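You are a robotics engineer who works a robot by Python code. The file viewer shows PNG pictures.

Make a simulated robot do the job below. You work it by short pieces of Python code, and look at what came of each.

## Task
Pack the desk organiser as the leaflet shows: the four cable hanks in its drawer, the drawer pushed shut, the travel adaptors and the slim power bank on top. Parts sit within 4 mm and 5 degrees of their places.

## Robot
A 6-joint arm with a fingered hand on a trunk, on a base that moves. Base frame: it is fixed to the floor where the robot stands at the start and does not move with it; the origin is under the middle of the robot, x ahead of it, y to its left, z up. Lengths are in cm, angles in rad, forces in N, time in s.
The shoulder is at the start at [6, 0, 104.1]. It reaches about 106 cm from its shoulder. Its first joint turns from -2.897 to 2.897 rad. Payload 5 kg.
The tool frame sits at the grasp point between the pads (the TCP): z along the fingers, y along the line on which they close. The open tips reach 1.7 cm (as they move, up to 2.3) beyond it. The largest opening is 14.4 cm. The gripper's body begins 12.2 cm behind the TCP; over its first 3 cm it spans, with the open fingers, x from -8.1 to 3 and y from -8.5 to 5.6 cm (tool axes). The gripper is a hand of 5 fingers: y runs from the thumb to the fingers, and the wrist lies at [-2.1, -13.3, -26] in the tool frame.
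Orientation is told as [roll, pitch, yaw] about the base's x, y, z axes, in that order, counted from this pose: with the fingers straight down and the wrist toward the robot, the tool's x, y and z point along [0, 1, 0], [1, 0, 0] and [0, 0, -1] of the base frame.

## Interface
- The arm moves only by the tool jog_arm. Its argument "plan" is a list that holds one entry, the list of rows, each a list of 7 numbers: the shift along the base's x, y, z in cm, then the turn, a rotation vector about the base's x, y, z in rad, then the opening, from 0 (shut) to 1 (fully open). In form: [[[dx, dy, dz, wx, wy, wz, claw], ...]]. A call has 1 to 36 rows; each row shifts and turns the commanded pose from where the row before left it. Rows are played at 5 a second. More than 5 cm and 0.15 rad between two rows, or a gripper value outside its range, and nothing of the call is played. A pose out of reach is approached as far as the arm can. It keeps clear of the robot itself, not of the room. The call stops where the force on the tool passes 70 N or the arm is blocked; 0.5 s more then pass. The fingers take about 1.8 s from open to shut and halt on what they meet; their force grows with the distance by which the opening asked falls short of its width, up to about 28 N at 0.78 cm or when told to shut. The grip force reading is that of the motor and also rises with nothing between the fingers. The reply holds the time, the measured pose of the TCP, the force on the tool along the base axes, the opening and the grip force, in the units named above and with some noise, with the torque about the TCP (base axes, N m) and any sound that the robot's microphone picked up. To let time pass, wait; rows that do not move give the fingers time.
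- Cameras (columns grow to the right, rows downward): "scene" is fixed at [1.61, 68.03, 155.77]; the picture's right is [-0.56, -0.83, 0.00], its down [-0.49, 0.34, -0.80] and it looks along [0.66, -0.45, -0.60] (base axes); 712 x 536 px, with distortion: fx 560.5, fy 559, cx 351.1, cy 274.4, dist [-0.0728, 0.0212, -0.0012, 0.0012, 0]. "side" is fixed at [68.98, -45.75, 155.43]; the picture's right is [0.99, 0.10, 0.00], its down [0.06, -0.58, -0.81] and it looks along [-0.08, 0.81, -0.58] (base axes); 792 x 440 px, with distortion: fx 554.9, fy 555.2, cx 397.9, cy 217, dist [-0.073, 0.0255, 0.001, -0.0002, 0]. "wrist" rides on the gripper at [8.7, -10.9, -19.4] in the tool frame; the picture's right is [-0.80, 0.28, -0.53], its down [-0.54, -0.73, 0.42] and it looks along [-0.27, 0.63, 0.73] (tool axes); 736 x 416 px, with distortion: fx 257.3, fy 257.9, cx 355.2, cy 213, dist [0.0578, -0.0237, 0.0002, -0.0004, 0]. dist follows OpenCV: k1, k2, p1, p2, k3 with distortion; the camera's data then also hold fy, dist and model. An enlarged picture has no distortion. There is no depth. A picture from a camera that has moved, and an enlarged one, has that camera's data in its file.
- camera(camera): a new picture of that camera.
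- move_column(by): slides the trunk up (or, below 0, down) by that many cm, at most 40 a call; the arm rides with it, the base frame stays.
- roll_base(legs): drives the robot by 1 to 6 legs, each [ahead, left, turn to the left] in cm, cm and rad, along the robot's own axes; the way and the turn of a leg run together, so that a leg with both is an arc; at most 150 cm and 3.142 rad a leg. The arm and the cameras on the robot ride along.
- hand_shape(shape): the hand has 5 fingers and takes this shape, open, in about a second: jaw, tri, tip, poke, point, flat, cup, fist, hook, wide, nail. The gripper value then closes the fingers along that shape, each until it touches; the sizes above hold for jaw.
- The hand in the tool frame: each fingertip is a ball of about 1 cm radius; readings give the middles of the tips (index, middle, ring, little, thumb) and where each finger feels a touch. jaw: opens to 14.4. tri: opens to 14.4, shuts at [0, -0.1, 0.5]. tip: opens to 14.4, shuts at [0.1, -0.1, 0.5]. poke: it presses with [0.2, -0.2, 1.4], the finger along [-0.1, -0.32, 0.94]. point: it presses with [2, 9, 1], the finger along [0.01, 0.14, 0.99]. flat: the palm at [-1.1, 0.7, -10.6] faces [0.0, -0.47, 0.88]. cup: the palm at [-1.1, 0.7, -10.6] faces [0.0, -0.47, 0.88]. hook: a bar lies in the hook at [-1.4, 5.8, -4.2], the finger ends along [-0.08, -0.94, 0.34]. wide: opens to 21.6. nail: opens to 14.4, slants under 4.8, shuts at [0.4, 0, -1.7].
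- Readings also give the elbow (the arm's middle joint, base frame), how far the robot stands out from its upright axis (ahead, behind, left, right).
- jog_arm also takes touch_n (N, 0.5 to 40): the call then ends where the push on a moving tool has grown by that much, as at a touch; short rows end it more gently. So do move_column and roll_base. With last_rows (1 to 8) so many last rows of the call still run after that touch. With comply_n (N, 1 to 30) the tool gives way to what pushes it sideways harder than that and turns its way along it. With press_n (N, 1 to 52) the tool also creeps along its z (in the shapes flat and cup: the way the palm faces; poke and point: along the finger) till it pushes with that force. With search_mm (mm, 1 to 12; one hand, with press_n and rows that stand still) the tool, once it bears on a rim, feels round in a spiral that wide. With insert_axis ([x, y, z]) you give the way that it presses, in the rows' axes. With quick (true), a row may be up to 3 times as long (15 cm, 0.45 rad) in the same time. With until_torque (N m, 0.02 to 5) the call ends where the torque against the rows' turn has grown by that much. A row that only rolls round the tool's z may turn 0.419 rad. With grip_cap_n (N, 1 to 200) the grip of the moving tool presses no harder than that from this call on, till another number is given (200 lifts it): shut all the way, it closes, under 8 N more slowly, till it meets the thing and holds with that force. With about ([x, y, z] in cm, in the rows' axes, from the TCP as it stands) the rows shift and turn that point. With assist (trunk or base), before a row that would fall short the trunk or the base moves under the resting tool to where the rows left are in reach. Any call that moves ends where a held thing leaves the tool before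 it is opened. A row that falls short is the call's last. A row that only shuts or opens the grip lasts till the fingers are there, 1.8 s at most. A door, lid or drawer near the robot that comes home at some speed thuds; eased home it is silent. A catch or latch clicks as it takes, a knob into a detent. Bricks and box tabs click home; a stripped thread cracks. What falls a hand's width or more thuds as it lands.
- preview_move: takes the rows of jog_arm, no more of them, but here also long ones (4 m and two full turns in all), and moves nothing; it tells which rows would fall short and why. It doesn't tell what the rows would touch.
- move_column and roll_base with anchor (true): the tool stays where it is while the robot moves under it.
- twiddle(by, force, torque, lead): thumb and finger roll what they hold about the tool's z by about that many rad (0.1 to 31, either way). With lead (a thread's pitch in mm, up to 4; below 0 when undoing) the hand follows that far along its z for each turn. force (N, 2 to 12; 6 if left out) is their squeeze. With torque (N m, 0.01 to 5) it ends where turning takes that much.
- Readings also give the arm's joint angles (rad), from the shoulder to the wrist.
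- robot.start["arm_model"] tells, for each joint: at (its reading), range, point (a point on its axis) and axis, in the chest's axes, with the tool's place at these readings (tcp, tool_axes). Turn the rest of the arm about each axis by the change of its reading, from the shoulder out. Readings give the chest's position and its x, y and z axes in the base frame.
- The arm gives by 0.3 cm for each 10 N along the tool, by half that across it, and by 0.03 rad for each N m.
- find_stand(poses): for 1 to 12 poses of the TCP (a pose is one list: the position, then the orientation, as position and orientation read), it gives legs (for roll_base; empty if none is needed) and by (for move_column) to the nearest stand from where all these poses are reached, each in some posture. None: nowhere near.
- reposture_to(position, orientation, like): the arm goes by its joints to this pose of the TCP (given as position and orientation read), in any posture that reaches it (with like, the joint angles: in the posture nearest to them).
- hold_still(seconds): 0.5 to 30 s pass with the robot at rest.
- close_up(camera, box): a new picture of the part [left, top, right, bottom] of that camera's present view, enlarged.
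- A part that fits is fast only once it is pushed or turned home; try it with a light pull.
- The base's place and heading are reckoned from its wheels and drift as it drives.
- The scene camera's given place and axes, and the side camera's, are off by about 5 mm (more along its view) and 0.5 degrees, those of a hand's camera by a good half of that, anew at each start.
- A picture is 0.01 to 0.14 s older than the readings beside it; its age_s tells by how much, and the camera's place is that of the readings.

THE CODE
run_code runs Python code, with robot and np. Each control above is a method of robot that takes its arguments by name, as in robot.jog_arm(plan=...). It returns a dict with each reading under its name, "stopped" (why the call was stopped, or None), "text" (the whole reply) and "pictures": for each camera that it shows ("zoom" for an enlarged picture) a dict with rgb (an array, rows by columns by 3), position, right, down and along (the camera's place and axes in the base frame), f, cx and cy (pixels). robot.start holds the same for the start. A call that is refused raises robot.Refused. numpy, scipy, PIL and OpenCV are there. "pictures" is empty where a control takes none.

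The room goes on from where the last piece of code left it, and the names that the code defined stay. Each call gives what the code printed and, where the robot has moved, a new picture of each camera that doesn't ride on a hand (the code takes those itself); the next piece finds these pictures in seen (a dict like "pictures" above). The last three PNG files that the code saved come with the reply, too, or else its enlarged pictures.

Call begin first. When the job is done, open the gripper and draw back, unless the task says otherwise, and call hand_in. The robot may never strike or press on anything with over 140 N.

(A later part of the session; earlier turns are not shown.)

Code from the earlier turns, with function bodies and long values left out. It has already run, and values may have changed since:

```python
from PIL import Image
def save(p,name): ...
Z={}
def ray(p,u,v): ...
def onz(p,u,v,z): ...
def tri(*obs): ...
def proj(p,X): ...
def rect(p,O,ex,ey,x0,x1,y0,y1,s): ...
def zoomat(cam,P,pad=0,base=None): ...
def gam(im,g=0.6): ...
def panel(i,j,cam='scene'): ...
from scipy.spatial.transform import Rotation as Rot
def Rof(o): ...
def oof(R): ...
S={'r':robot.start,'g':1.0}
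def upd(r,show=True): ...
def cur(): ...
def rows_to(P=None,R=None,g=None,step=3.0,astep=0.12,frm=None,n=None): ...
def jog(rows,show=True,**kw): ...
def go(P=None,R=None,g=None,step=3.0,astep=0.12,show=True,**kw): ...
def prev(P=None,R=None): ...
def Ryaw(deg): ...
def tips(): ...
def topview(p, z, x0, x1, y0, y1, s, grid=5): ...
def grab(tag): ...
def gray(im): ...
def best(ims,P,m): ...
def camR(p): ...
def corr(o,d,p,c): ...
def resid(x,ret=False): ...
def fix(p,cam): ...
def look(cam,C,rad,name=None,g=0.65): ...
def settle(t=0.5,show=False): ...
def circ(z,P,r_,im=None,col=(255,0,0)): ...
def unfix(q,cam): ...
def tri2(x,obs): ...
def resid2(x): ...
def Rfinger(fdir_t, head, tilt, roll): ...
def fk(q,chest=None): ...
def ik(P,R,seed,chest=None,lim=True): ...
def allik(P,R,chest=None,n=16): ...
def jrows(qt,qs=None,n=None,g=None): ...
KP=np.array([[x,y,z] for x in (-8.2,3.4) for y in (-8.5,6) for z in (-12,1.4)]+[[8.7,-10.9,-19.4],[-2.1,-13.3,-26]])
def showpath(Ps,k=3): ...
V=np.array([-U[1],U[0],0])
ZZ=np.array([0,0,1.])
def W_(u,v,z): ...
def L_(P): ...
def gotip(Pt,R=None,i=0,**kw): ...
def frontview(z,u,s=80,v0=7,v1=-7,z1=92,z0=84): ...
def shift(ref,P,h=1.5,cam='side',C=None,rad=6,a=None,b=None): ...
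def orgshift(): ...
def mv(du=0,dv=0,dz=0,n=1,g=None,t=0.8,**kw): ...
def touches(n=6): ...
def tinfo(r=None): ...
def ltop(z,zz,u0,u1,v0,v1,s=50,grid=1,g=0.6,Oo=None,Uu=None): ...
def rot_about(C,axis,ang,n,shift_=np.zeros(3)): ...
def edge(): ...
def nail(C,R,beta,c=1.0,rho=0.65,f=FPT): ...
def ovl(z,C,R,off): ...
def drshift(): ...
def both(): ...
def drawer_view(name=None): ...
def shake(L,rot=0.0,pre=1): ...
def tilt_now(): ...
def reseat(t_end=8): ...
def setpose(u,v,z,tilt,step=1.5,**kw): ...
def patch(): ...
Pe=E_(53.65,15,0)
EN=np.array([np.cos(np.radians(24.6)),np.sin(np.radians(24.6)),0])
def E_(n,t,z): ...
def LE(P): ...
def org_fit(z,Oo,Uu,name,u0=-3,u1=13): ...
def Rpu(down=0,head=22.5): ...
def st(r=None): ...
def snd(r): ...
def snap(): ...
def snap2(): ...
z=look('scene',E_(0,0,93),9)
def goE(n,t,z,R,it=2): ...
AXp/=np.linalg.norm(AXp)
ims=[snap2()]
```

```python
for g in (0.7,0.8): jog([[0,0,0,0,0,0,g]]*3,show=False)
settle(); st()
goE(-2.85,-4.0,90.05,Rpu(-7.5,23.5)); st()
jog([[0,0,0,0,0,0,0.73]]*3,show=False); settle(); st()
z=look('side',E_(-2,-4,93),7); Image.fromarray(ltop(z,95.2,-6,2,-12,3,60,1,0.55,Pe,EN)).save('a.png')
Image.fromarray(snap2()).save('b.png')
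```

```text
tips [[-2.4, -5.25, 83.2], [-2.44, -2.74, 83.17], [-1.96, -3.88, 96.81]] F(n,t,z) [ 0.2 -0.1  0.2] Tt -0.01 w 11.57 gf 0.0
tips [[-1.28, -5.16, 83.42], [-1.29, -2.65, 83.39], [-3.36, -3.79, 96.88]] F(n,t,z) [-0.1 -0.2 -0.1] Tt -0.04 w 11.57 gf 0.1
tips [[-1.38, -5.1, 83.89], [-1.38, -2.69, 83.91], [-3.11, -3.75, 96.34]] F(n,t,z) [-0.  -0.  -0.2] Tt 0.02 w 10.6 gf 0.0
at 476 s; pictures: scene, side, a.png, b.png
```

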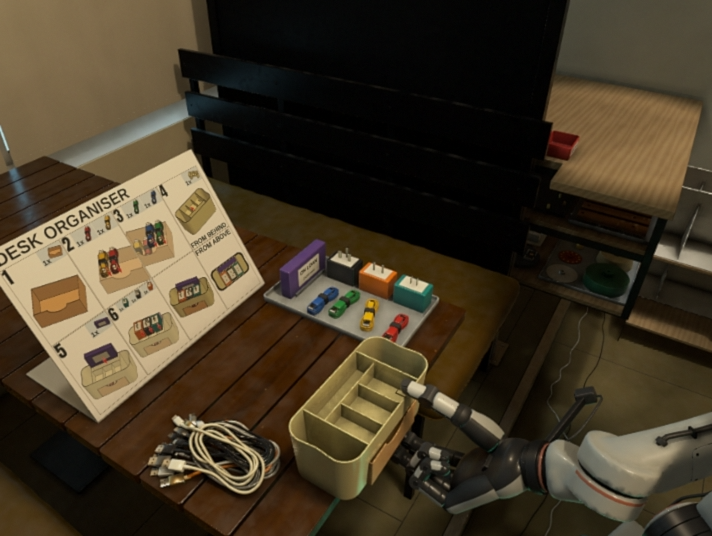

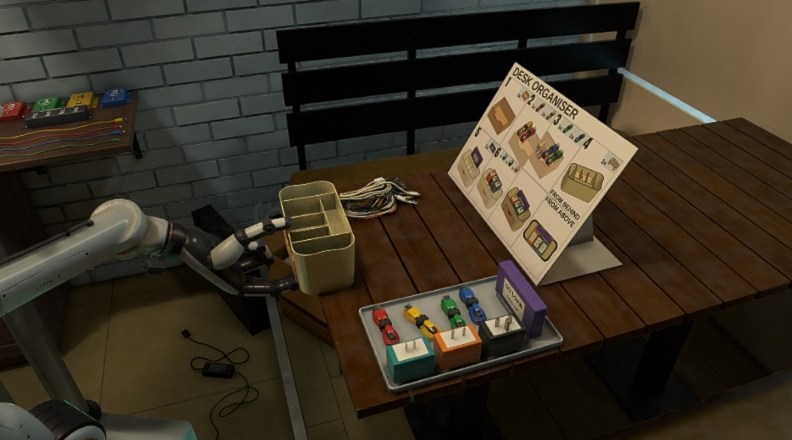

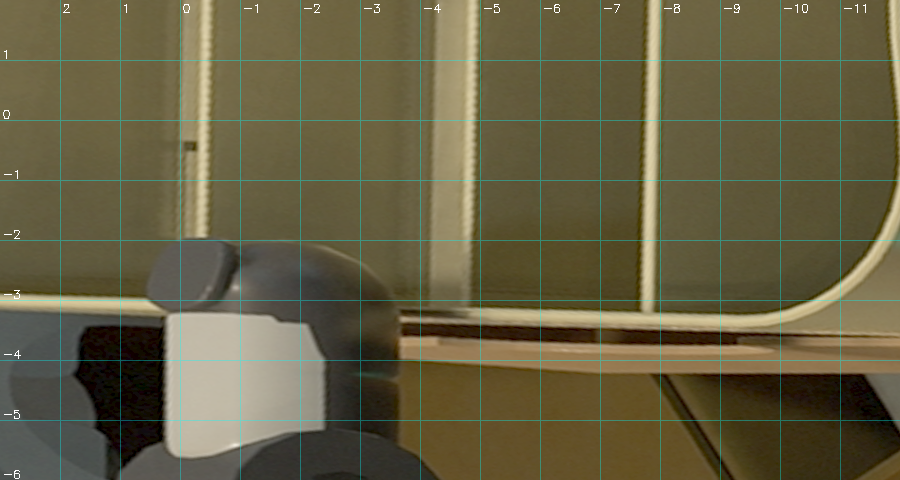

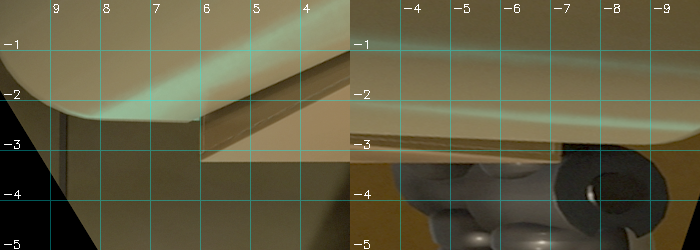

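```python
AXp=-cur()[1][:,0]; AXp[2]=0; AXp/=np.linalg.norm(AXp)
jog([[*map(float,-0.06*EN+0.1*ZZ),0,0,0,0.73]]*2,show=False); settle(); st()
r=jog([[0,0,0,0,0,0,0.6]]*6,grip_cap_n=6,show=False); settle(); st()
if S['r']['grip_force']>3:
    r=jog([[0,0,0,0,0,0,0.55]]*3,grip_cap_n=14,show=False); settle(); st()
Image.fromarray(snap2()).save('b.png')
```

```text
tips [[-1.46, -5.24, 84.14], [-1.46, -2.83, 84.16], [-3.2, -3.9, 96.59]] F(n,t,z) [-0.  -0.1  0.1] Tt -0.02 w 10.6 gf 0.0
tips [[-1.64, -5.2, 84.51], [-1.47, -2.82, 84.5], [-3.27, -3.95, 95.87]] F(n,t,z) [ 0.1  0.2 -1.1] Tt 0.04 w 9.39 gf 6.2
   touch [[-1.58, -5.19, 85.33], [-1.48, -2.78, 85.28], None, None, [-3.02, -4.05, 95.04]]
tips [[-1.5, -5.25, 84.68], [-1.5, -2.89, 84.63], [-3.26, -4.0, 95.86]] F(n,t,z) [-0.   0.  -1.3] Tt 0.02 w 9.16 gf 13.5
   touch [[-1.52, -5.2, 85.3], [-1.55, -2.81, 85.36], None, None, [-3.02, -3.95, 95.03]]
at 491 s; pictures: scene, side, b.png
```

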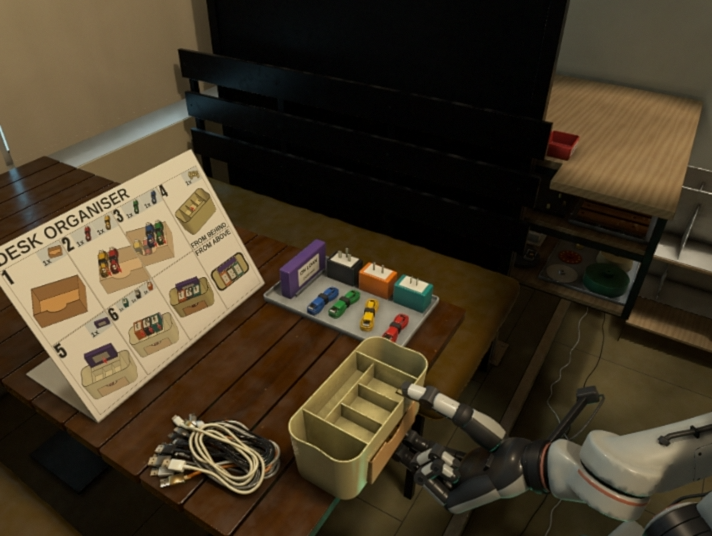

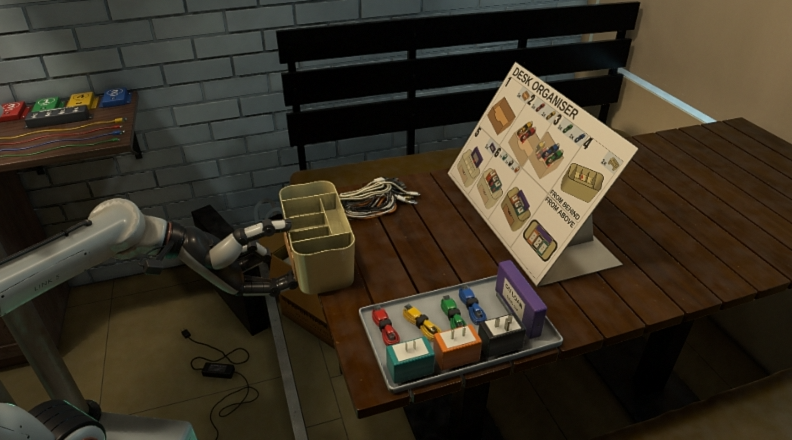

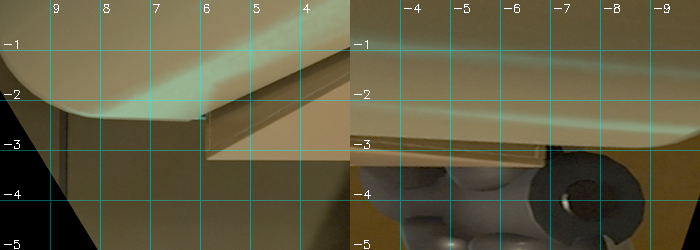

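```python
ims=[]
for k in range(4):
    dz=-0.2 if S['r']['mean force'][2]<7 else 0
    r=jog(rot_about(tips()[4],AXp,np.radians(1.5),2,shift_=ZZ*dz),show=False); snd(r); r=settle(0.5); snd(r); st(); ims.append(snap2())
    if r['mean force'][2]>18 or r['grip_force']<8: break
while len(ims)<4: ims.append(np.zeros_like(ims[0]))
Image.fromarray(np.vstack([np.hstack(ims[:2]),np.hstack(ims[2:4])])).save('a.png')
```

```text
tips [[-1.75, -5.15, 84.59], [-1.75, -2.79, 84.54], [-3.25, -3.83, 95.85]] F(n,t,z) [0.8 0.1 1. ] Tt -0.21 w 9.2 gf 13.9
   touch [[-1.84, -5.11, 85.32], [-1.71, -2.75, 85.22], None, None, [-3.14, -3.89, 94.93]]
tips [[-2.16, -4.97, 84.63], [-2.13, -2.61, 84.73], [-3.33, -3.69, 95.82]] F(n,t,z) [-0.1 -0.5  3.6] Tt -0.25 w 9.05 gf 13.8
   touch [[-2.19, -4.93, 85.34], [-2.05, -2.5, 85.4], None, None, [-3.3, -3.7, 95.02]]
tips [[-2.32, -5.03, 84.5], [-2.26, -2.54, 84.59], [-3.26, -3.79, 95.85]] F(n,t,z) [ 0.1 -0.2  5.8] Tt -0.3 w 9.01 gf 14.2
   touch [[-2.4, -5.1, 85.3], [-2.33, -2.53, 85.41], None, None, [-3.18, -3.88, 94.94]]
tips [[-2.85, -5.08, 84.53], [-2.71, -2.7, 84.43], [-3.47, -3.92, 95.66]] F(n,t,z) [-0.7 -0.5  8.8] Tt -0.28 w 8.91 gf 14.0
   touch [[-2.87, -5.03, 85.26], [-2.78, -2.63, 85.22], None, None, [-3.36, -3.85, 94.9]]
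at 504 s; pictures: scene, side, a.png
```

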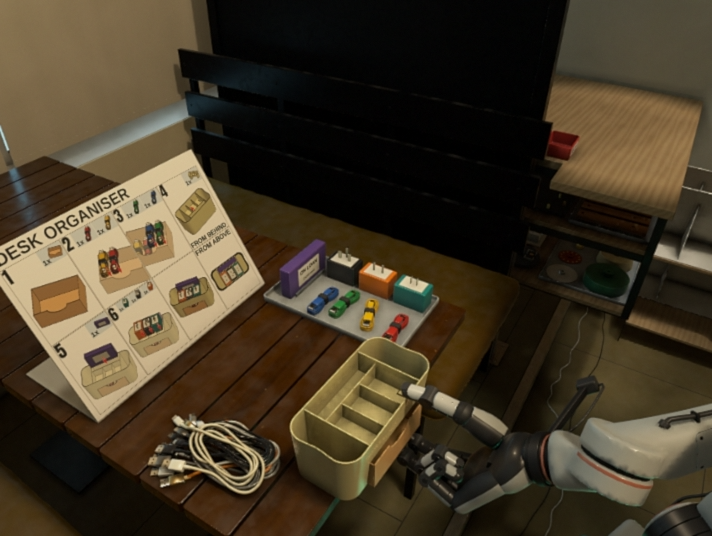

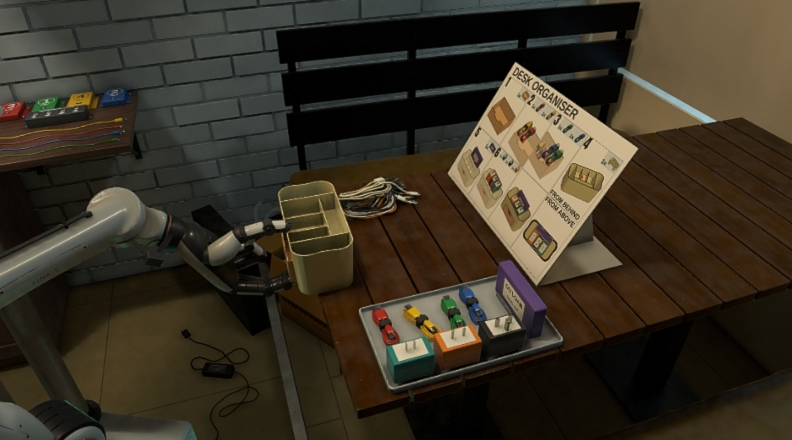

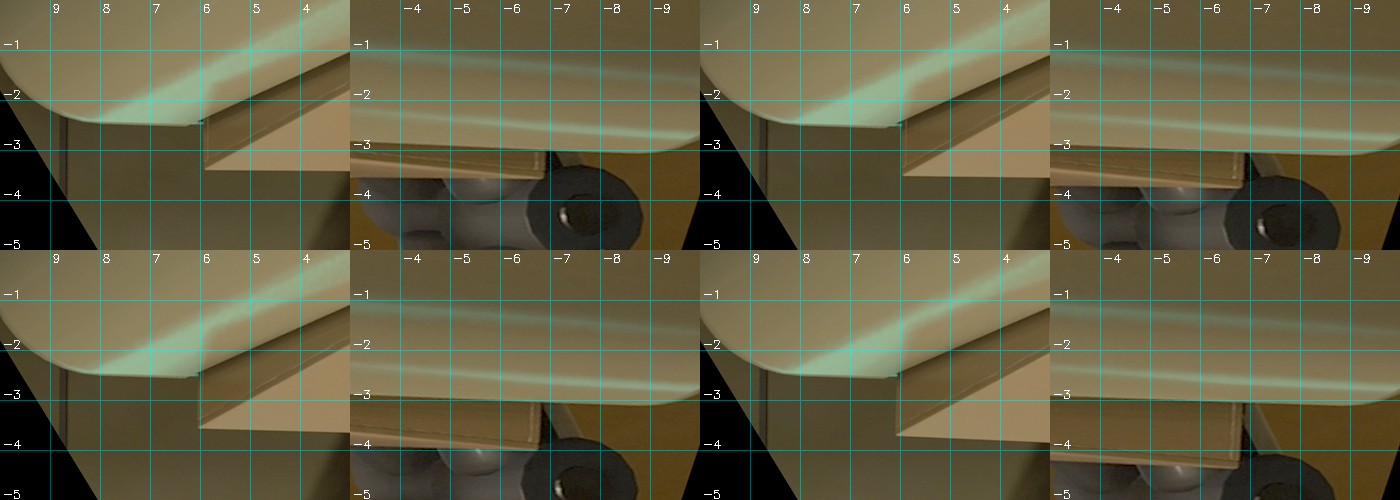

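```python
r=jog(rot_about(tips()[4],AXp,np.radians(3),4),show=False); snd(r); r=settle(0.5); st(); ims=[snap2()]
for k in range(4):
    if S['r']['mean force'][2]<2.5: break
    jog([[0,0,0.1,0,0,0,S['g']]]*2,show=False); settle(); st()
d_=-1.6-LE(tips()[0])[0]
jog([[*map(float,EN*d_/5),0,0,0,S['g']]]*5,show=False,touch_n=8); settle(); st()
for g in (0.66,0.72,0.9): jog([[0,0,0,0,0,0,g]]*3,show=False)
settle(); st(); ims.append(snap2())
Image.fromarray(np.hstack(ims)).save('a.png')
```

```text
tips [[-3.35, -4.92, 84.6], [-3.2, -2.54, 84.49], [-3.42, -3.76, 95.75]] F(n,t,z) [ 1.7 -0.9  8.2] Tt -0.38 w 8.91 gf 13.9
   touch [[-3.21, -4.92, 85.28], [-3.22, -2.43, 85.39], None, None, [-3.33, -3.7, 94.82]]
tips [[-3.18, -5.11, 84.65], [-3.14, -2.75, 84.7], [-3.28, -3.99, 95.91]] F(n,t,z) [1.5 0.2 4.5] Tt -0.26 w 8.89 gf 13.7
   touch [[-3.2, -5.25, 85.5], [-3.18, -2.79, 85.42], None, None, [-3.32, -3.91, 95.08]]
tips [[-3.32, -5.01, 84.59], [-3.44, -2.64, 84.62], [-3.39, -3.98, 95.75]] F(n,t,z) [-0.4 -0.1  3.3] Tt -0.26 w 9.08 gf 13.7
   touch [[-3.34, -5.01, 85.52], [-3.28, -2.75, 85.44], None, None, [-3.38, -3.88, 94.97]]
tips [[-3.31, -5.0, 84.63], [-3.43, -2.62, 84.66], [-3.38, -3.94, 95.79]] F(n,t,z) [-0.4 -0.4  2.4] Tt -0.23 w 9.06 gf 13.7
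   touch [[-3.33, -5.08, 85.28], [-3.41, -2.68, 85.4], None, None, [-3.36, -3.95, 95.0]]
tips [[-1.71, -4.85, 84.52], [-1.82, -2.47, 84.54], [-1.73, -3.79, 95.68]] F(n,t,z) [-1.6 -0.1  4.2] Tt -0.12 w 8.99 gf 14.2
   touch [[-1.79, -4.98, 85.31], [-1.66, -2.43, 85.31], None, None, [-1.82, -3.75, 94.95]]
tips [[-1.57, -5.02, 82.52], [-1.61, -2.61, 82.51], [-1.51, -3.84, 97.62]] F(n,t,z) [0.1 0.1 0.2] Tt 0.01 w 12.97 gf 0.1
at 521 s; pictures: scene, side, a.png
```

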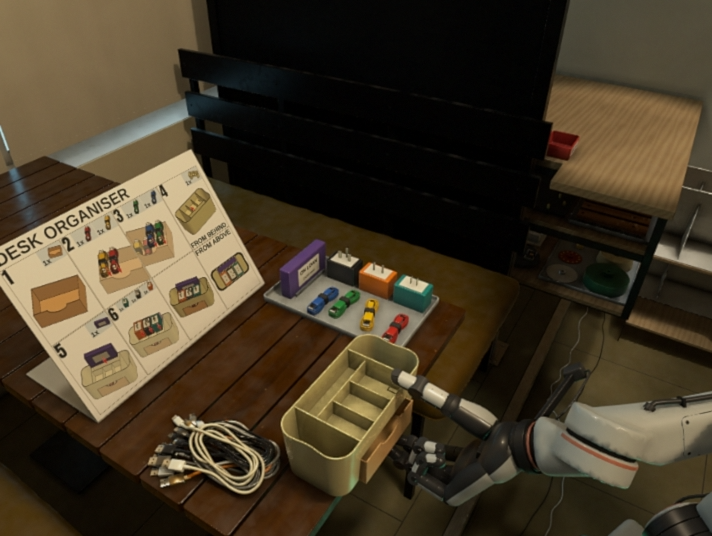

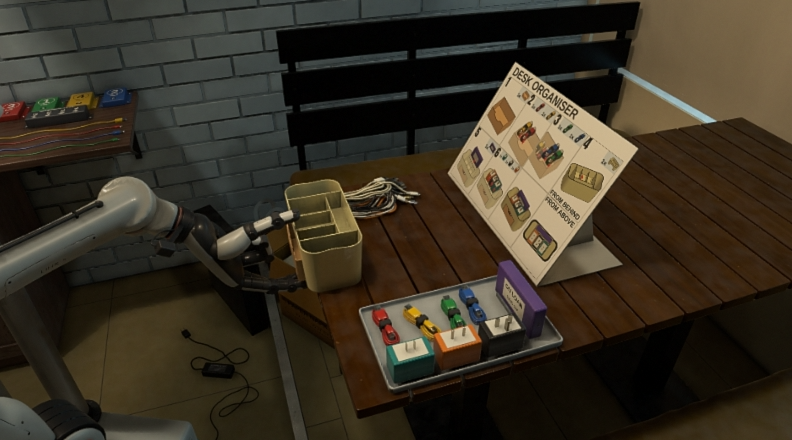

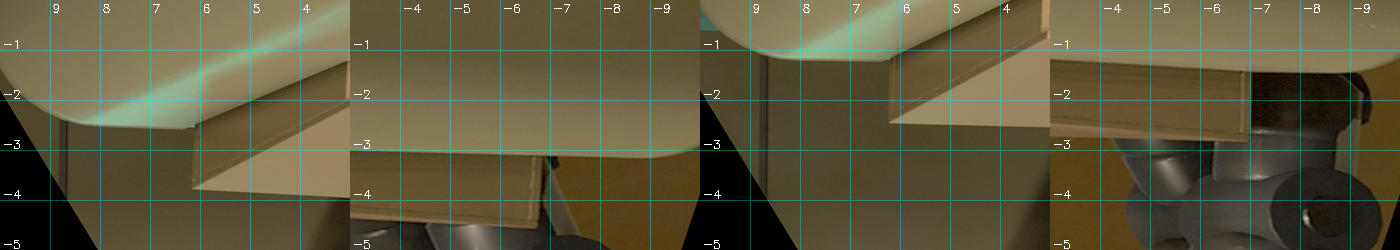

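```python
jog([[0,0,0,0,0,0,1.0]]*3,show=False); settle()
p,R=cur(); T=tips(); mid=(T[0]+T[1])/2
go(p+E_(-1.5,-0.4,83.7)-mid,R,step=0.7,show=False); settle(); st()
for k in range(8):
    jog([[0,0,0.1,0,0,0,1.0]],show=False); settle(0.6); st()
    if S['r'].get('touch') and any(t is not None for t in S['r']['touch']): break
ims=[snap2()]
jog([[*map(float,-0.2*EN),0,0,0,1.0]]*5,show=False); settle(); st(); ims.append(snap2())
Image.fromarray(np.hstack(ims)).save('a.png')
```

```text
tips [[-1.42, -1.8, 83.81], [-1.25, 0.67, 83.74], [-1.28, -0.52, 100.19]] F(n,t,z) [0.  0.  0.1] Tt -0.02 w 13.92 gf 0.1
tips [[-1.46, -1.71, 83.77], [-1.3, 0.77, 83.7], [-1.35, -0.44, 100.15]] F(n,t,z) [ 0.1 -0.1 -0.5] Tt -0.01 w 13.92 gf 0.1
tips [[-1.58, -1.68, 84.1], [-1.43, 0.81, 84.03], [-1.46, -0.4, 100.48]] F(n,t,z) [-0.  -0.2 -0.7] Tt 0.0 w 13.92 gf 0.1
   touch [[-2.5, -1.72, 85.39], None, None, None, None]
tips [[-2.48, -1.51, 83.78], [-2.33, 0.89, 83.83], [-2.35, -0.32, 100.28]] F(n,t,z) [ 0.2 -0.5 -0.3] Tt -0.04 w 14.42 gf 0.1
at 533 s; pictures: scene, side, a.png
```

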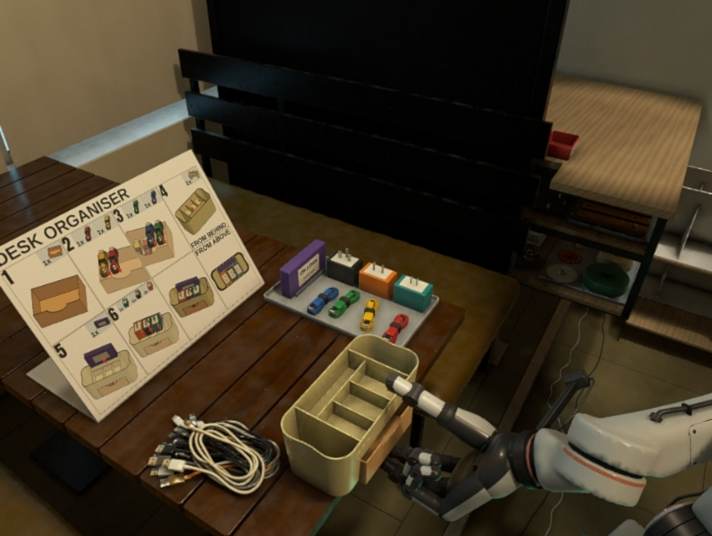

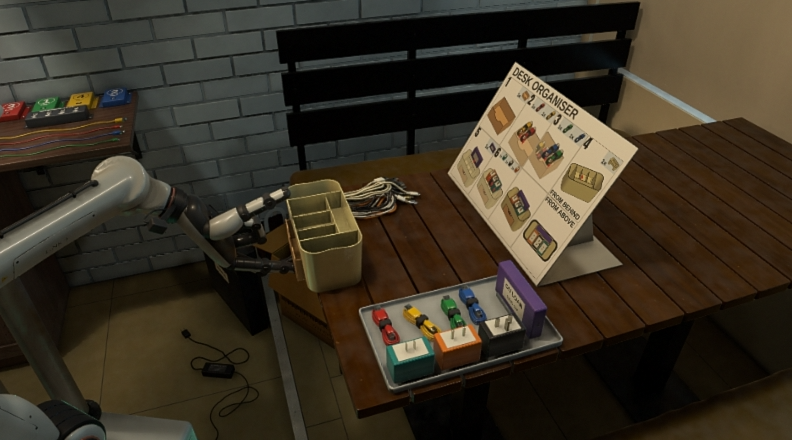

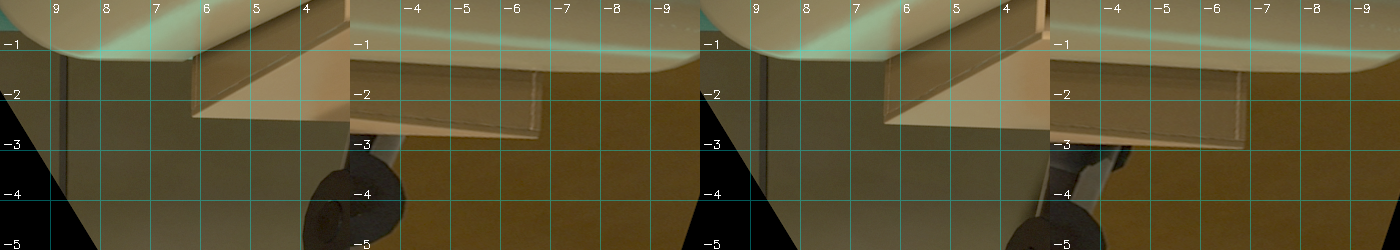

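```python
go(cur()[0]-ZZ*0.8,show=False); go(E_(-9,-0.5,90.5),Rpu(0),step=1.5,show=False); settle(); st()
go(E_(-9,-0.5,102),Rpu(5),step=3,show=False); settle()
upd(robot.move_column(by=12)); settle()
qt,e_=ik(E_(0,0,118),Ryaw(24.6),[-0.864,0.138,0,0.754,-0.932,2.019,-0.34]); print(qt.round(2),e_)
rows,Ps=jrows(qt); mz=min((p+KP@R.T)[:,2].min() for p,R in Ps); print(len(rows),mz)
if mz>101:
    jog(rows); settle()
    upd(robot.move_column(by=104.13-S['r']['chest position'][2],anchor=True)); S['g']=1.0
    upd(robot.hand_shape(shape='jaw')); jog([[0,0,0,0,0,0,1.0]]*3,show=False); settle(); print(S['r']['chest position'],S['r']['joint angles'])
    go(E_(3.8,-0.3,103),Ryaw(24.6)); settle(); print(LE(cur()[0]))
    z=look('wrist',E_(2,0,93),12); org_fit(z,Pe,EN,'c.png',-6,11)
```

```text
tips [[-8.58, -1.61, 82.33], [-8.37, 0.78, 82.39], [-8.6, -0.46, 98.84]] F(n,t,z) [-0.  -0.3 -0. ] Tt -0.0 w 14.42 gf 0.1
pos [34.2, 32.2, 113.94] ori [   2.4   85.4 -155.2] F [-0.1, -0.6, 0.0] T [0.0, -0.02, 0.01] w 14.42 gf 0.1 stop None
[-0.86  0.08  0.    0.89 -0.87  1.91 -0.26] 3.4202811366965983e-14
27 107.88231686582746
pos [41.92, 36.52, 118.08] ori [ 0.   0.1 24.5] F [-0.3, -0.9, 0.5] T [0.01, 0.01, 0.0] w 14.42 gf 0.0 stop None
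    ["joints allow a turn about the tool's z of: [0.698, -1.222]"]
pos [42.04, 36.58, 117.9] ori [-0.1  0.1 24.5] F [0.6, -0.2, -0.1] T [0.01, -0.01, -0.03] w 14.42 gf 0.1 stop None
pos [42.06, 36.58, 117.94] ori [-0.1  0.1 24.6] F [0.6, 0.7, 0.2] T [0.0, 0.0, 0.05] w 14.42 gf 0.1 stop None
[0.15, 0.03, 104.2] [-0.864, -0.194, 0.0, 1.751, -0.632, 1.185, 0.199]
pos [45.55, 37.56, 103.01] ori [ 0.2 -0.2 24.6] F [0.5, 0.6, 0.7] T [0.03, -0.02, -0.04] w 14.42 gf 0.0 stop None
    ["joints allow a turn about the tool's z of: [2.269, -2.269]"]
[  3.7   -0.42 103.13]
at 555 s; pictures: scene, side, c.png
```

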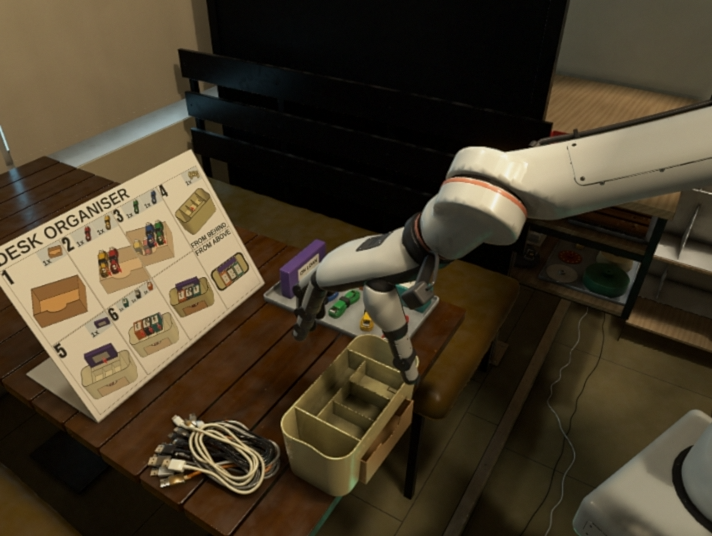

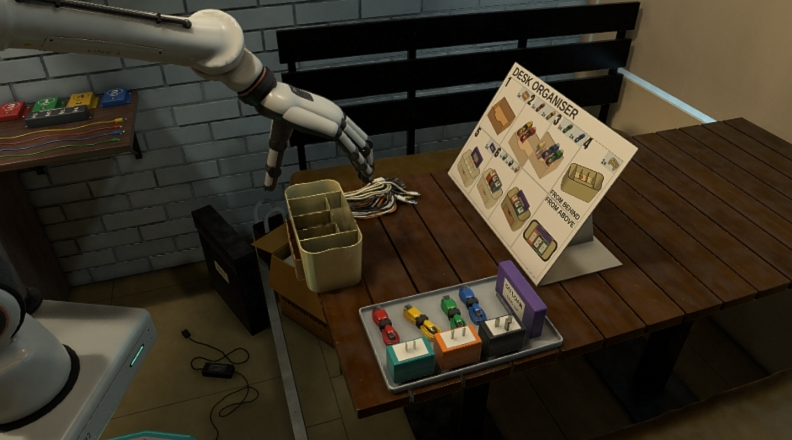

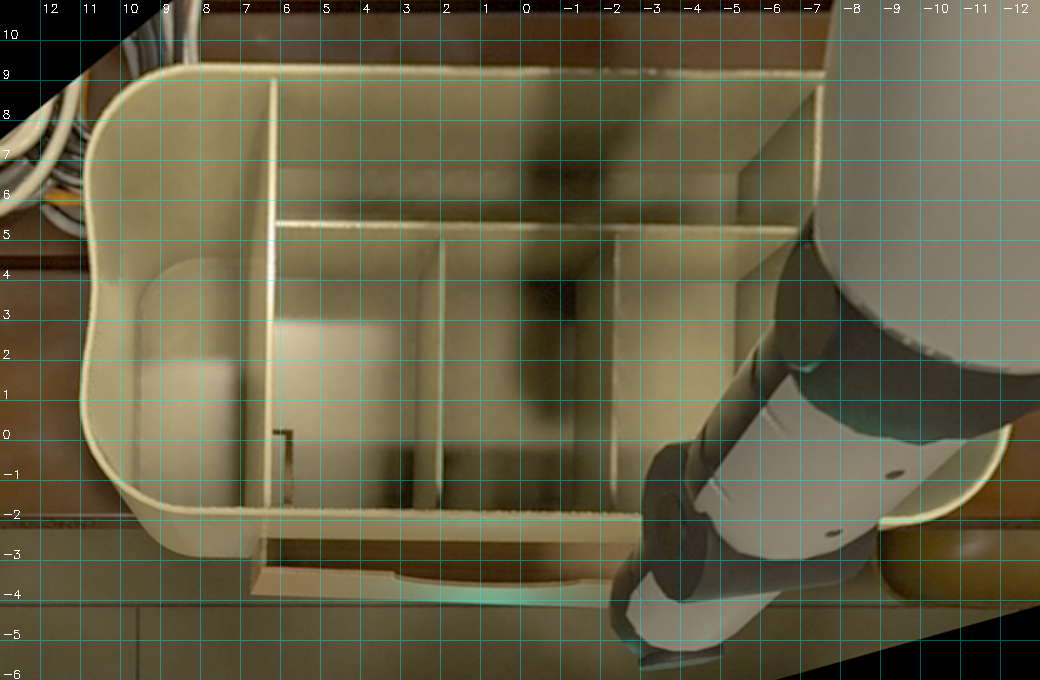

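```python
go(E_(3.7,-0.2,97),Ryaw(24.6),step=2,show=False); settle()
go(E_(3.7,-0.2,93.7),Ryaw(24.4),step=1.2,touch_n=3,show=False); settle(show=True); print(LE(cur()[0]))
r=jog([[0,0,0,0,0,0,0.85]]*2,show=False); r=jog([[0,0,0,0,0,0,0.6]]*5,grip_cap_n=12,show=False); r=settle(show=True)
P_hold,R_h=cur(); zh=P_hold[2]
EDGE_t=R_h.T@(E_(-1.3,-0.6,85.0)-P_hold)
go(P_hold+[0,0,1],step=0.5,show=False); go(P_hold+[0,0,5.5],step=1.2,show=False); settle()
go(W_(6.0,0.4,zh+5.5),Ryaw(13.5),step=1.5,show=False); settle()
go(W_(6.0,0.4,zh+0.9),Ryaw(13.5),step=1.0,touch_n=3,show=False); settle(show=True); print(L_(edge()))
z=look('side',W_(5,0,95),12); Image.fromarray(ltop(z,96.1,-3,13,-13,13,40)).save('a.png')
```

```text
pos [45.38, 37.9, 93.54] ori [-0.2  0.2 24.6] F [0.2, 0.4, 0.0] T [-0.01, -0.01, 0.03] w 14.42 gf 0.1 stop None
    ['mean force: [-0.46, -0.13, -0.21]']
[ 3.62 -0.23 93.54]
pos [45.38, 37.9, 93.52] ori [-0.2  0.2 24.6] F [0.1, 0.7, -1.1] T [-0.04, 0.01, 0.01] w 10.47 gf 11.5 stop None
    ['mean force: [0.13, -0.07, 0.06]', 'touch: [[0.87, 5.45, 0.49], [-1.68, 5.38, 0.56], [-3.85, 5.4, 0.01], [-5.98, 5.39, -1.53], [-0.03, -5.44, 0.33]]']
pos [66.48, 43.56, 94.56] ori [-0.1 -0.1 13.6] F [-1.1, 0.0, -1.8] T [0.03, 0.01, 0.01] w 10.43 gf 11.7 stop None
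    ['mean force: [-0.11, -0.2, -2.52]', 'touch: [[0.9, 5.47, 0.51], [-1.54, 5.35, 0.47], [-3.89, 5.36, 0.05], [-5.98, 5.35, -1.39], [0.0, -5.54, 0.45]]']
[ 1.14 -0.05 86.01]
at 573 s; pictures: scene, side, a.png
```

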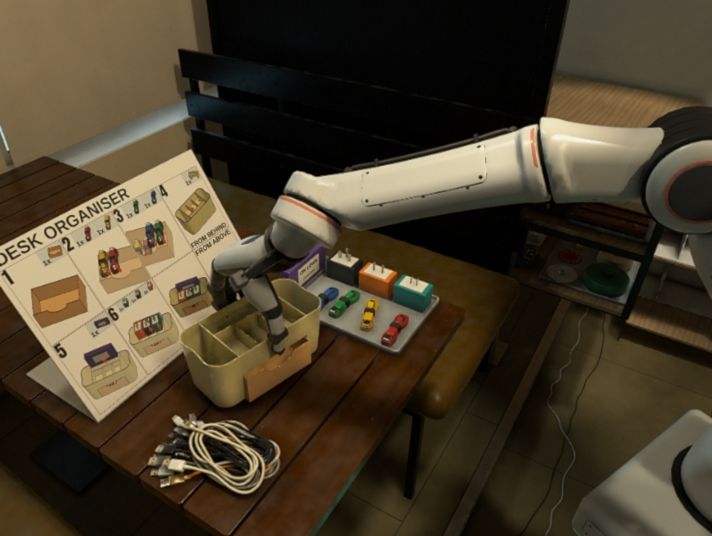

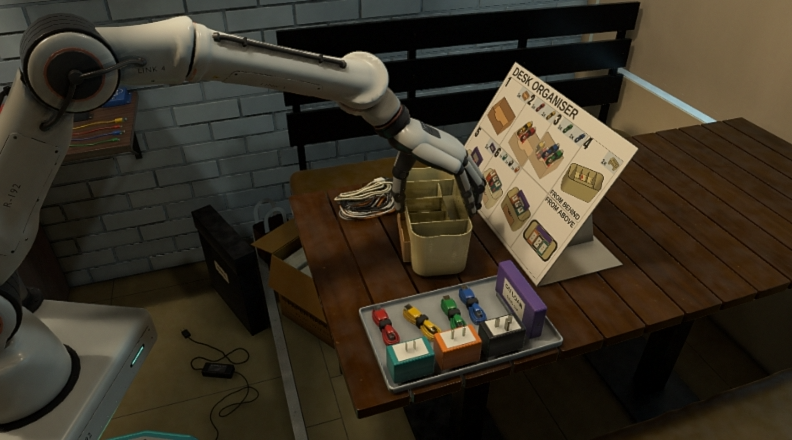

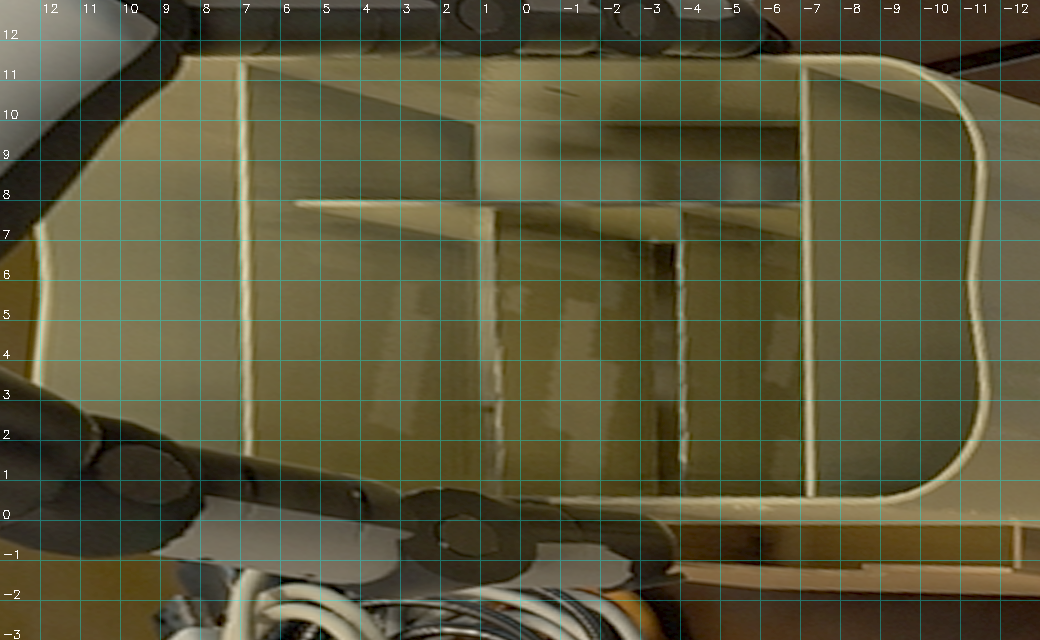

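```python
R_level=cur()[1]
jog(rot_about(edge(),V,-np.radians(21),12),show=False); r=settle(1.0,True); print(L_(edge()))
look('side',W_(0,0,89),10,'a.png',0.55)
mv(1.8,0,0.7,n=6); print(L_(edge()))
look('side',W_(0,0,89),10,'b.png',0.55); look('scene',W_(0,0,89),12,'c.png',0.55)
```

```text
pos [63.09, 42.85, 95.68] ori [ -0.6 -21.   13.8] F [-0.1, 0.4, -0.5] T [-0.01, 0.04, 0.04] w 10.52 gf 12.3 stop None
    ['mean force: [0.08, 0.34, -1.3]', 'touch: [[0.91, 5.48, 0.61], [-1.49, 5.52, 0.51], [-3.88, 5.39, -0.1], [-6.13, 5.53, -1.32], [-0.09, -5.42, 0.43]]']
[ 1.05 -0.03 85.96]
tip [10.39  1.44 97.94] F(u,v,z) [ 0.32 -0.07 -1.61] ft [0.9, 6.21, 0.63]  {'touch': [[1.03, 5.55, 0.61], [-1.6, 5.38, 0.61], [-3.97, 5.43, 0.09], None, [0.01, -5.42, 0.42]]} 
[ 2.89 -0.09 86.59]
at 579 s; pictures: scene, side, a.png, b.png, c.png
```

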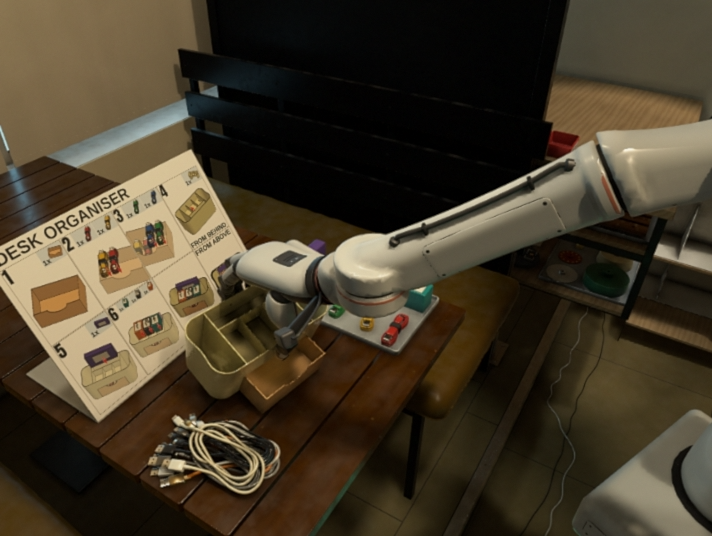

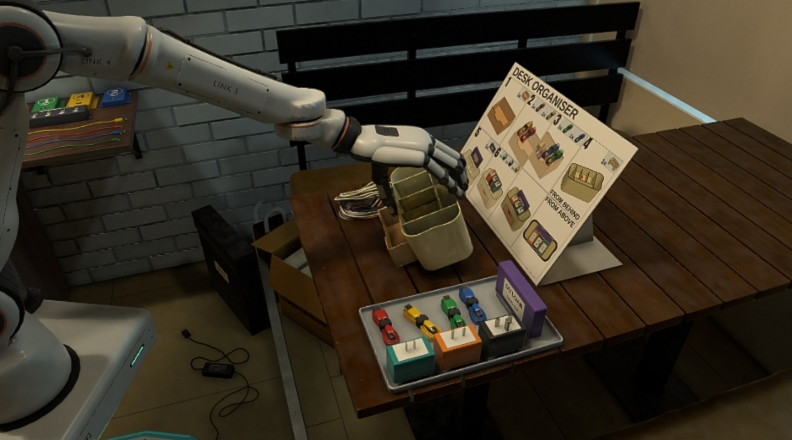

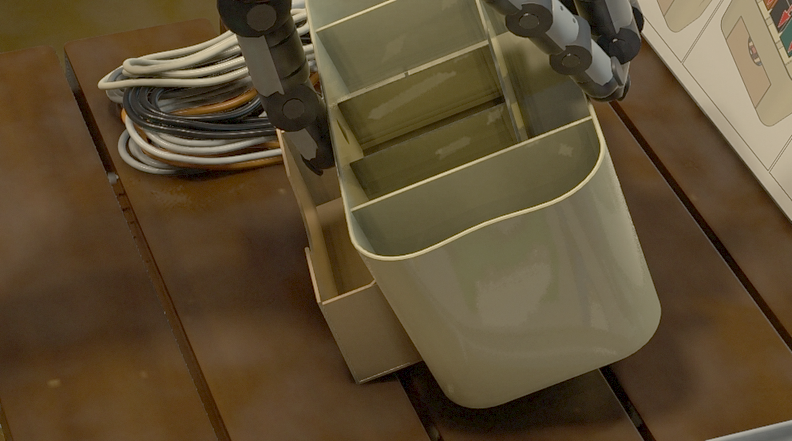

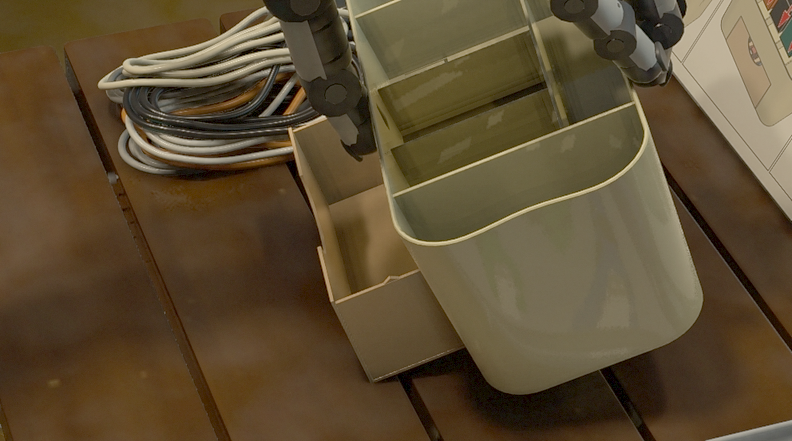

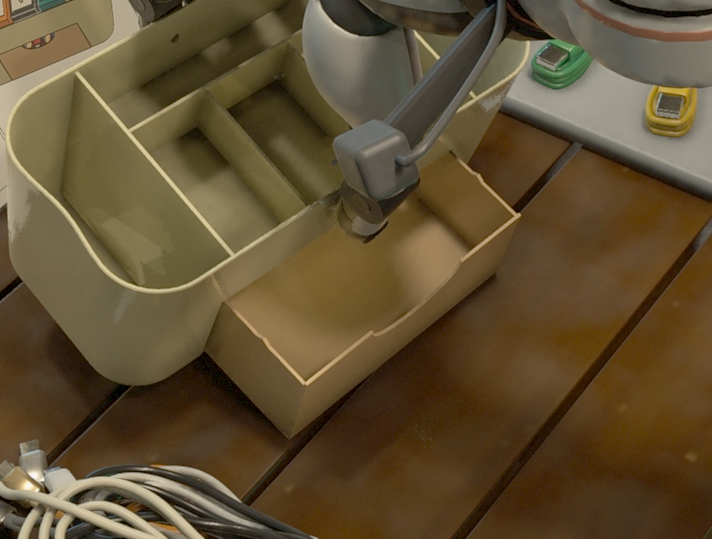

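```python
p,R=cur(); w=Rot.from_matrix(R_level@R.T).as_rotvec(); ang=np.linalg.norm(w)
jog(rot_about(edge(),w/ang,ang,12,shift_=-0.5*ZZ),touch_n=5,show=False); settle(); print(L_(edge()))
go(cur()[0]+W_(1.0,0,85.8)-edge(),R_level,step=0.6,show=False); settle(); print(L_(edge()))
for k in range(6):
    r=mv(0,0,-0.25,n=2)
    if r['mean force'][2]>-0.5: break
jog([[0,0,0,0,0,0,0.85]]*3,show=False); jog([[0,0,0,0,0,0,0.95]]*2,show=False); settle()
go(cur()[0]+[0,0,10],step=2,show=False); go(W_(-6,-3,108),Ryaw(12.3),show=False); settle()
upd(robot.hand_shape(shape='tip')); 
for g in (0.3,0.2,0.12):
    jog([[0,0,0,0,0,0,g]]*3,show=False); settle(); print(g,S['r']['width'],S['r']['fingertips'])
T=tips(); z=look('scene',(T[0]+T[4])/2+[0,0,3],6.5,'a.png',0.5); Z['tipshape_s']=z
z=look('wrist',(T[0]+T[4])/2,5,'b.png',0.5)
look('side',W_(-1,0,89),10,'c.png',0.55)
```

```text
[ 3.06 -0.1  86.02]
[ 0.89 -0.1  85.88]
tip [11.95  1.64 93.62] F(u,v,z) [ 0.14  0.03 -1.72] ft [0.94, 6.26, 0.53]  {'touch': [[0.98, 5.54, 0.56], [-1.47, 5.48, 0.58], [-3.87, 5.42, 0.05], None, [0.11, -5.36, 0.44]]} 
tip [12.    1.47 93.33] F(u,v,z) [-0.26  0.01 -1.88] ft [0.94, 6.26, 0.53]  {'touch': [[0.83, 5.51, 0.55], [-1.61, 5.45, 0.6], [-3.79, 5.49, 0.03], None, [-0.19, -5.45, 0.43]]} 
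tip [11.66  1.47 92.99] F(u,v,z) [ 0.38  0.03 -1.32] ft [0.93, 6.09, 0.67]  {'touch': [[0.89, 5.42, 0.57], [-1.67, 5.41, 0.58], [-3.79, 5.33, -0.04], [-6.0, 5.34, -1.31], [-0.03, -5.51, 0.4]]} 
tip [11.78  1.47 92.76] F(u,v,z) [0.53 1.02 3.12] ft [0.93, 6.09, 0.67]  {'touch': [[0.92, 5.5, 0.62], [-1.5, 5.42, 0.45], [-3.85, 5.35, -0.02], [-6.04, 5.42, -1.39], [0.03, -5.53, 0.43]]} 
pos [55.52, 37.32, 108.36] ori [ 0.1 -0.1 12. ] F [0.8, -0.9, -0.3] T [-0.03, 0.0, 0.01] w 13.76 gf 0.1 stop None
0.3 4.31 [[-0.07, 3.16, 0.55], [-1.26, -0.55, -6.71], [-3.53, -0.93, -7.85], [-5.23, -1.22, -8.81], [-0.01, -3.29, 0.4]]
0.2 2.91 [[-0.04, 2.42, 0.6], [-1.23, -0.63, -6.64], [-3.53, -0.93, -7.85], [-5.2, -1.17, -8.66], [0.01, -2.59, 0.45]]
0.12 1.54 [[0.1, 1.9, 0.56], [-1.23, -0.63, -6.64], [-3.53, -0.93, -7.85], [-5.2, -1.07, -8.75], [0.0, -2.04, 0.41]]
at 606 s; pictures: scene, side, a.png, b.png, c.png
```

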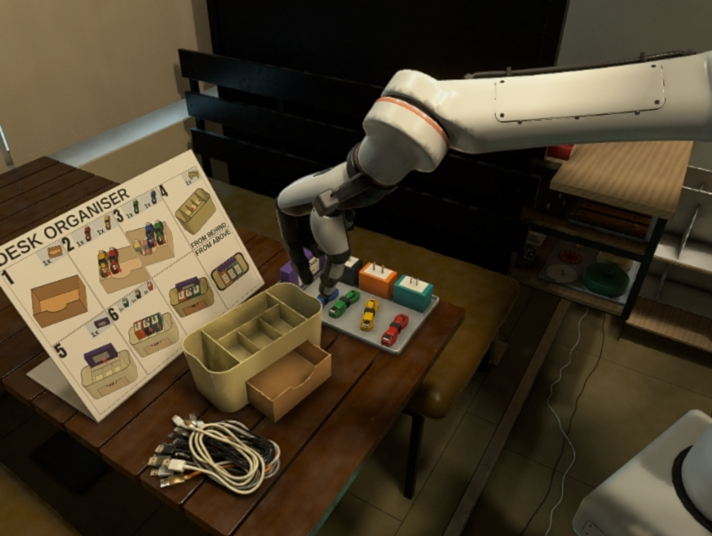

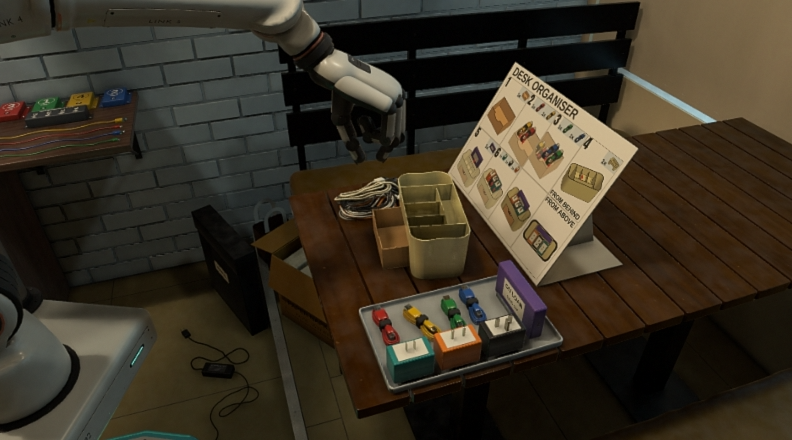

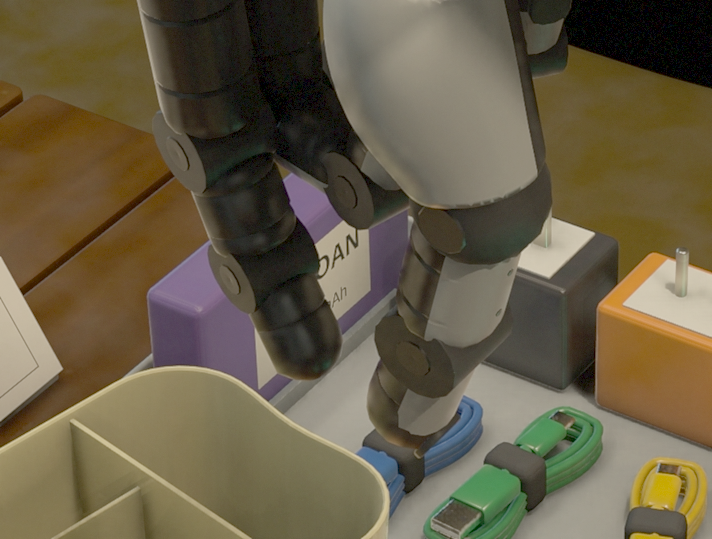

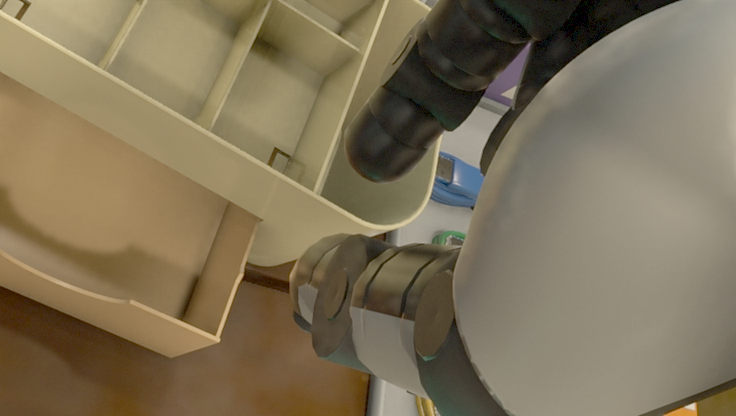

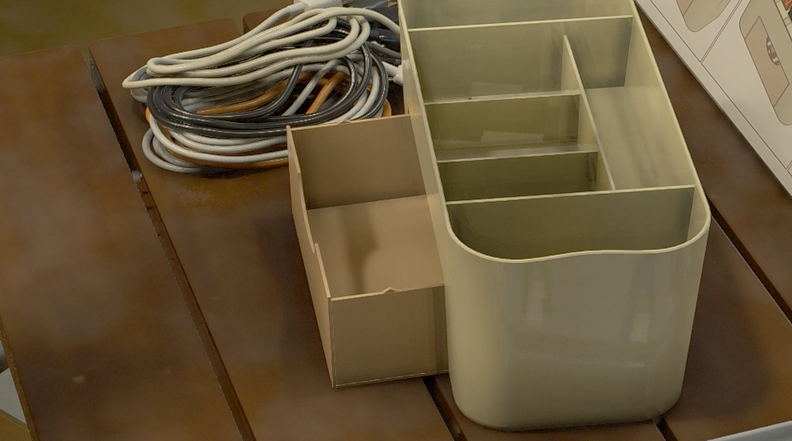

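```python
def onplane(z,u,v,P,n):
    o,d_=ray(z,u,v); return o+d_*((P-o)@n)/(d_@n)
p,R=cur(); z=Z['tipshape_s']
for k,uv in {'DIP':(232,273),'PIP':(177,152),'tIP':(415,357),'tMCP':(440,230)}.items():
    print(k,[(R.T@(onplane(z,*uv,p+R[:,0]*x,R[:,0])-p)).round(2).tolist() for x in (1.1,1.6)])
zs=look('scene',W_(-2,0,88),9); zd=look('side',W_(-2,0,88),9)
Image.fromarray(np.vstack([ltop(zs,90.35,-6,2,-8,8,60),ltop(zd,90.35,-6,2,-8,8,60)])).save('a.png')
HK={'red':(59.8,18.8),'yellow':(66.5,20.3),'green':(71.7,22.8),'blue':(75.3,24.8)}
ims=[];ims2=[]
for k,c in HK.items():
    for cam,L in (('side',ims),('scene',ims2)):
        z=look(cam,[*c,86.5],5); L.append(ltop(z,86.9,-4.5,4.5,-4.5,4.5,40,1,0.6,np.array([*c,0.]),np.array([1.,0,0])))
Image.fromarray(np.vstack([np.hstack(ims),np.hstack(ims2)])).save('b.png')
```

```text
DIP [[1.1, 3.43, -1.25], [1.6, 2.82, -1.8]]
PIP [[1.1, 5.27, -4.03], [1.6, 4.63, -4.55]]
tIP [[1.1, -3.2, -2.09], [1.6, -3.73, -2.63]]
tMCP [[1.1, -4.13, -6.21], [1.6, -4.65, -6.7]]
at 606 s; pictures: a.png, b.png
```

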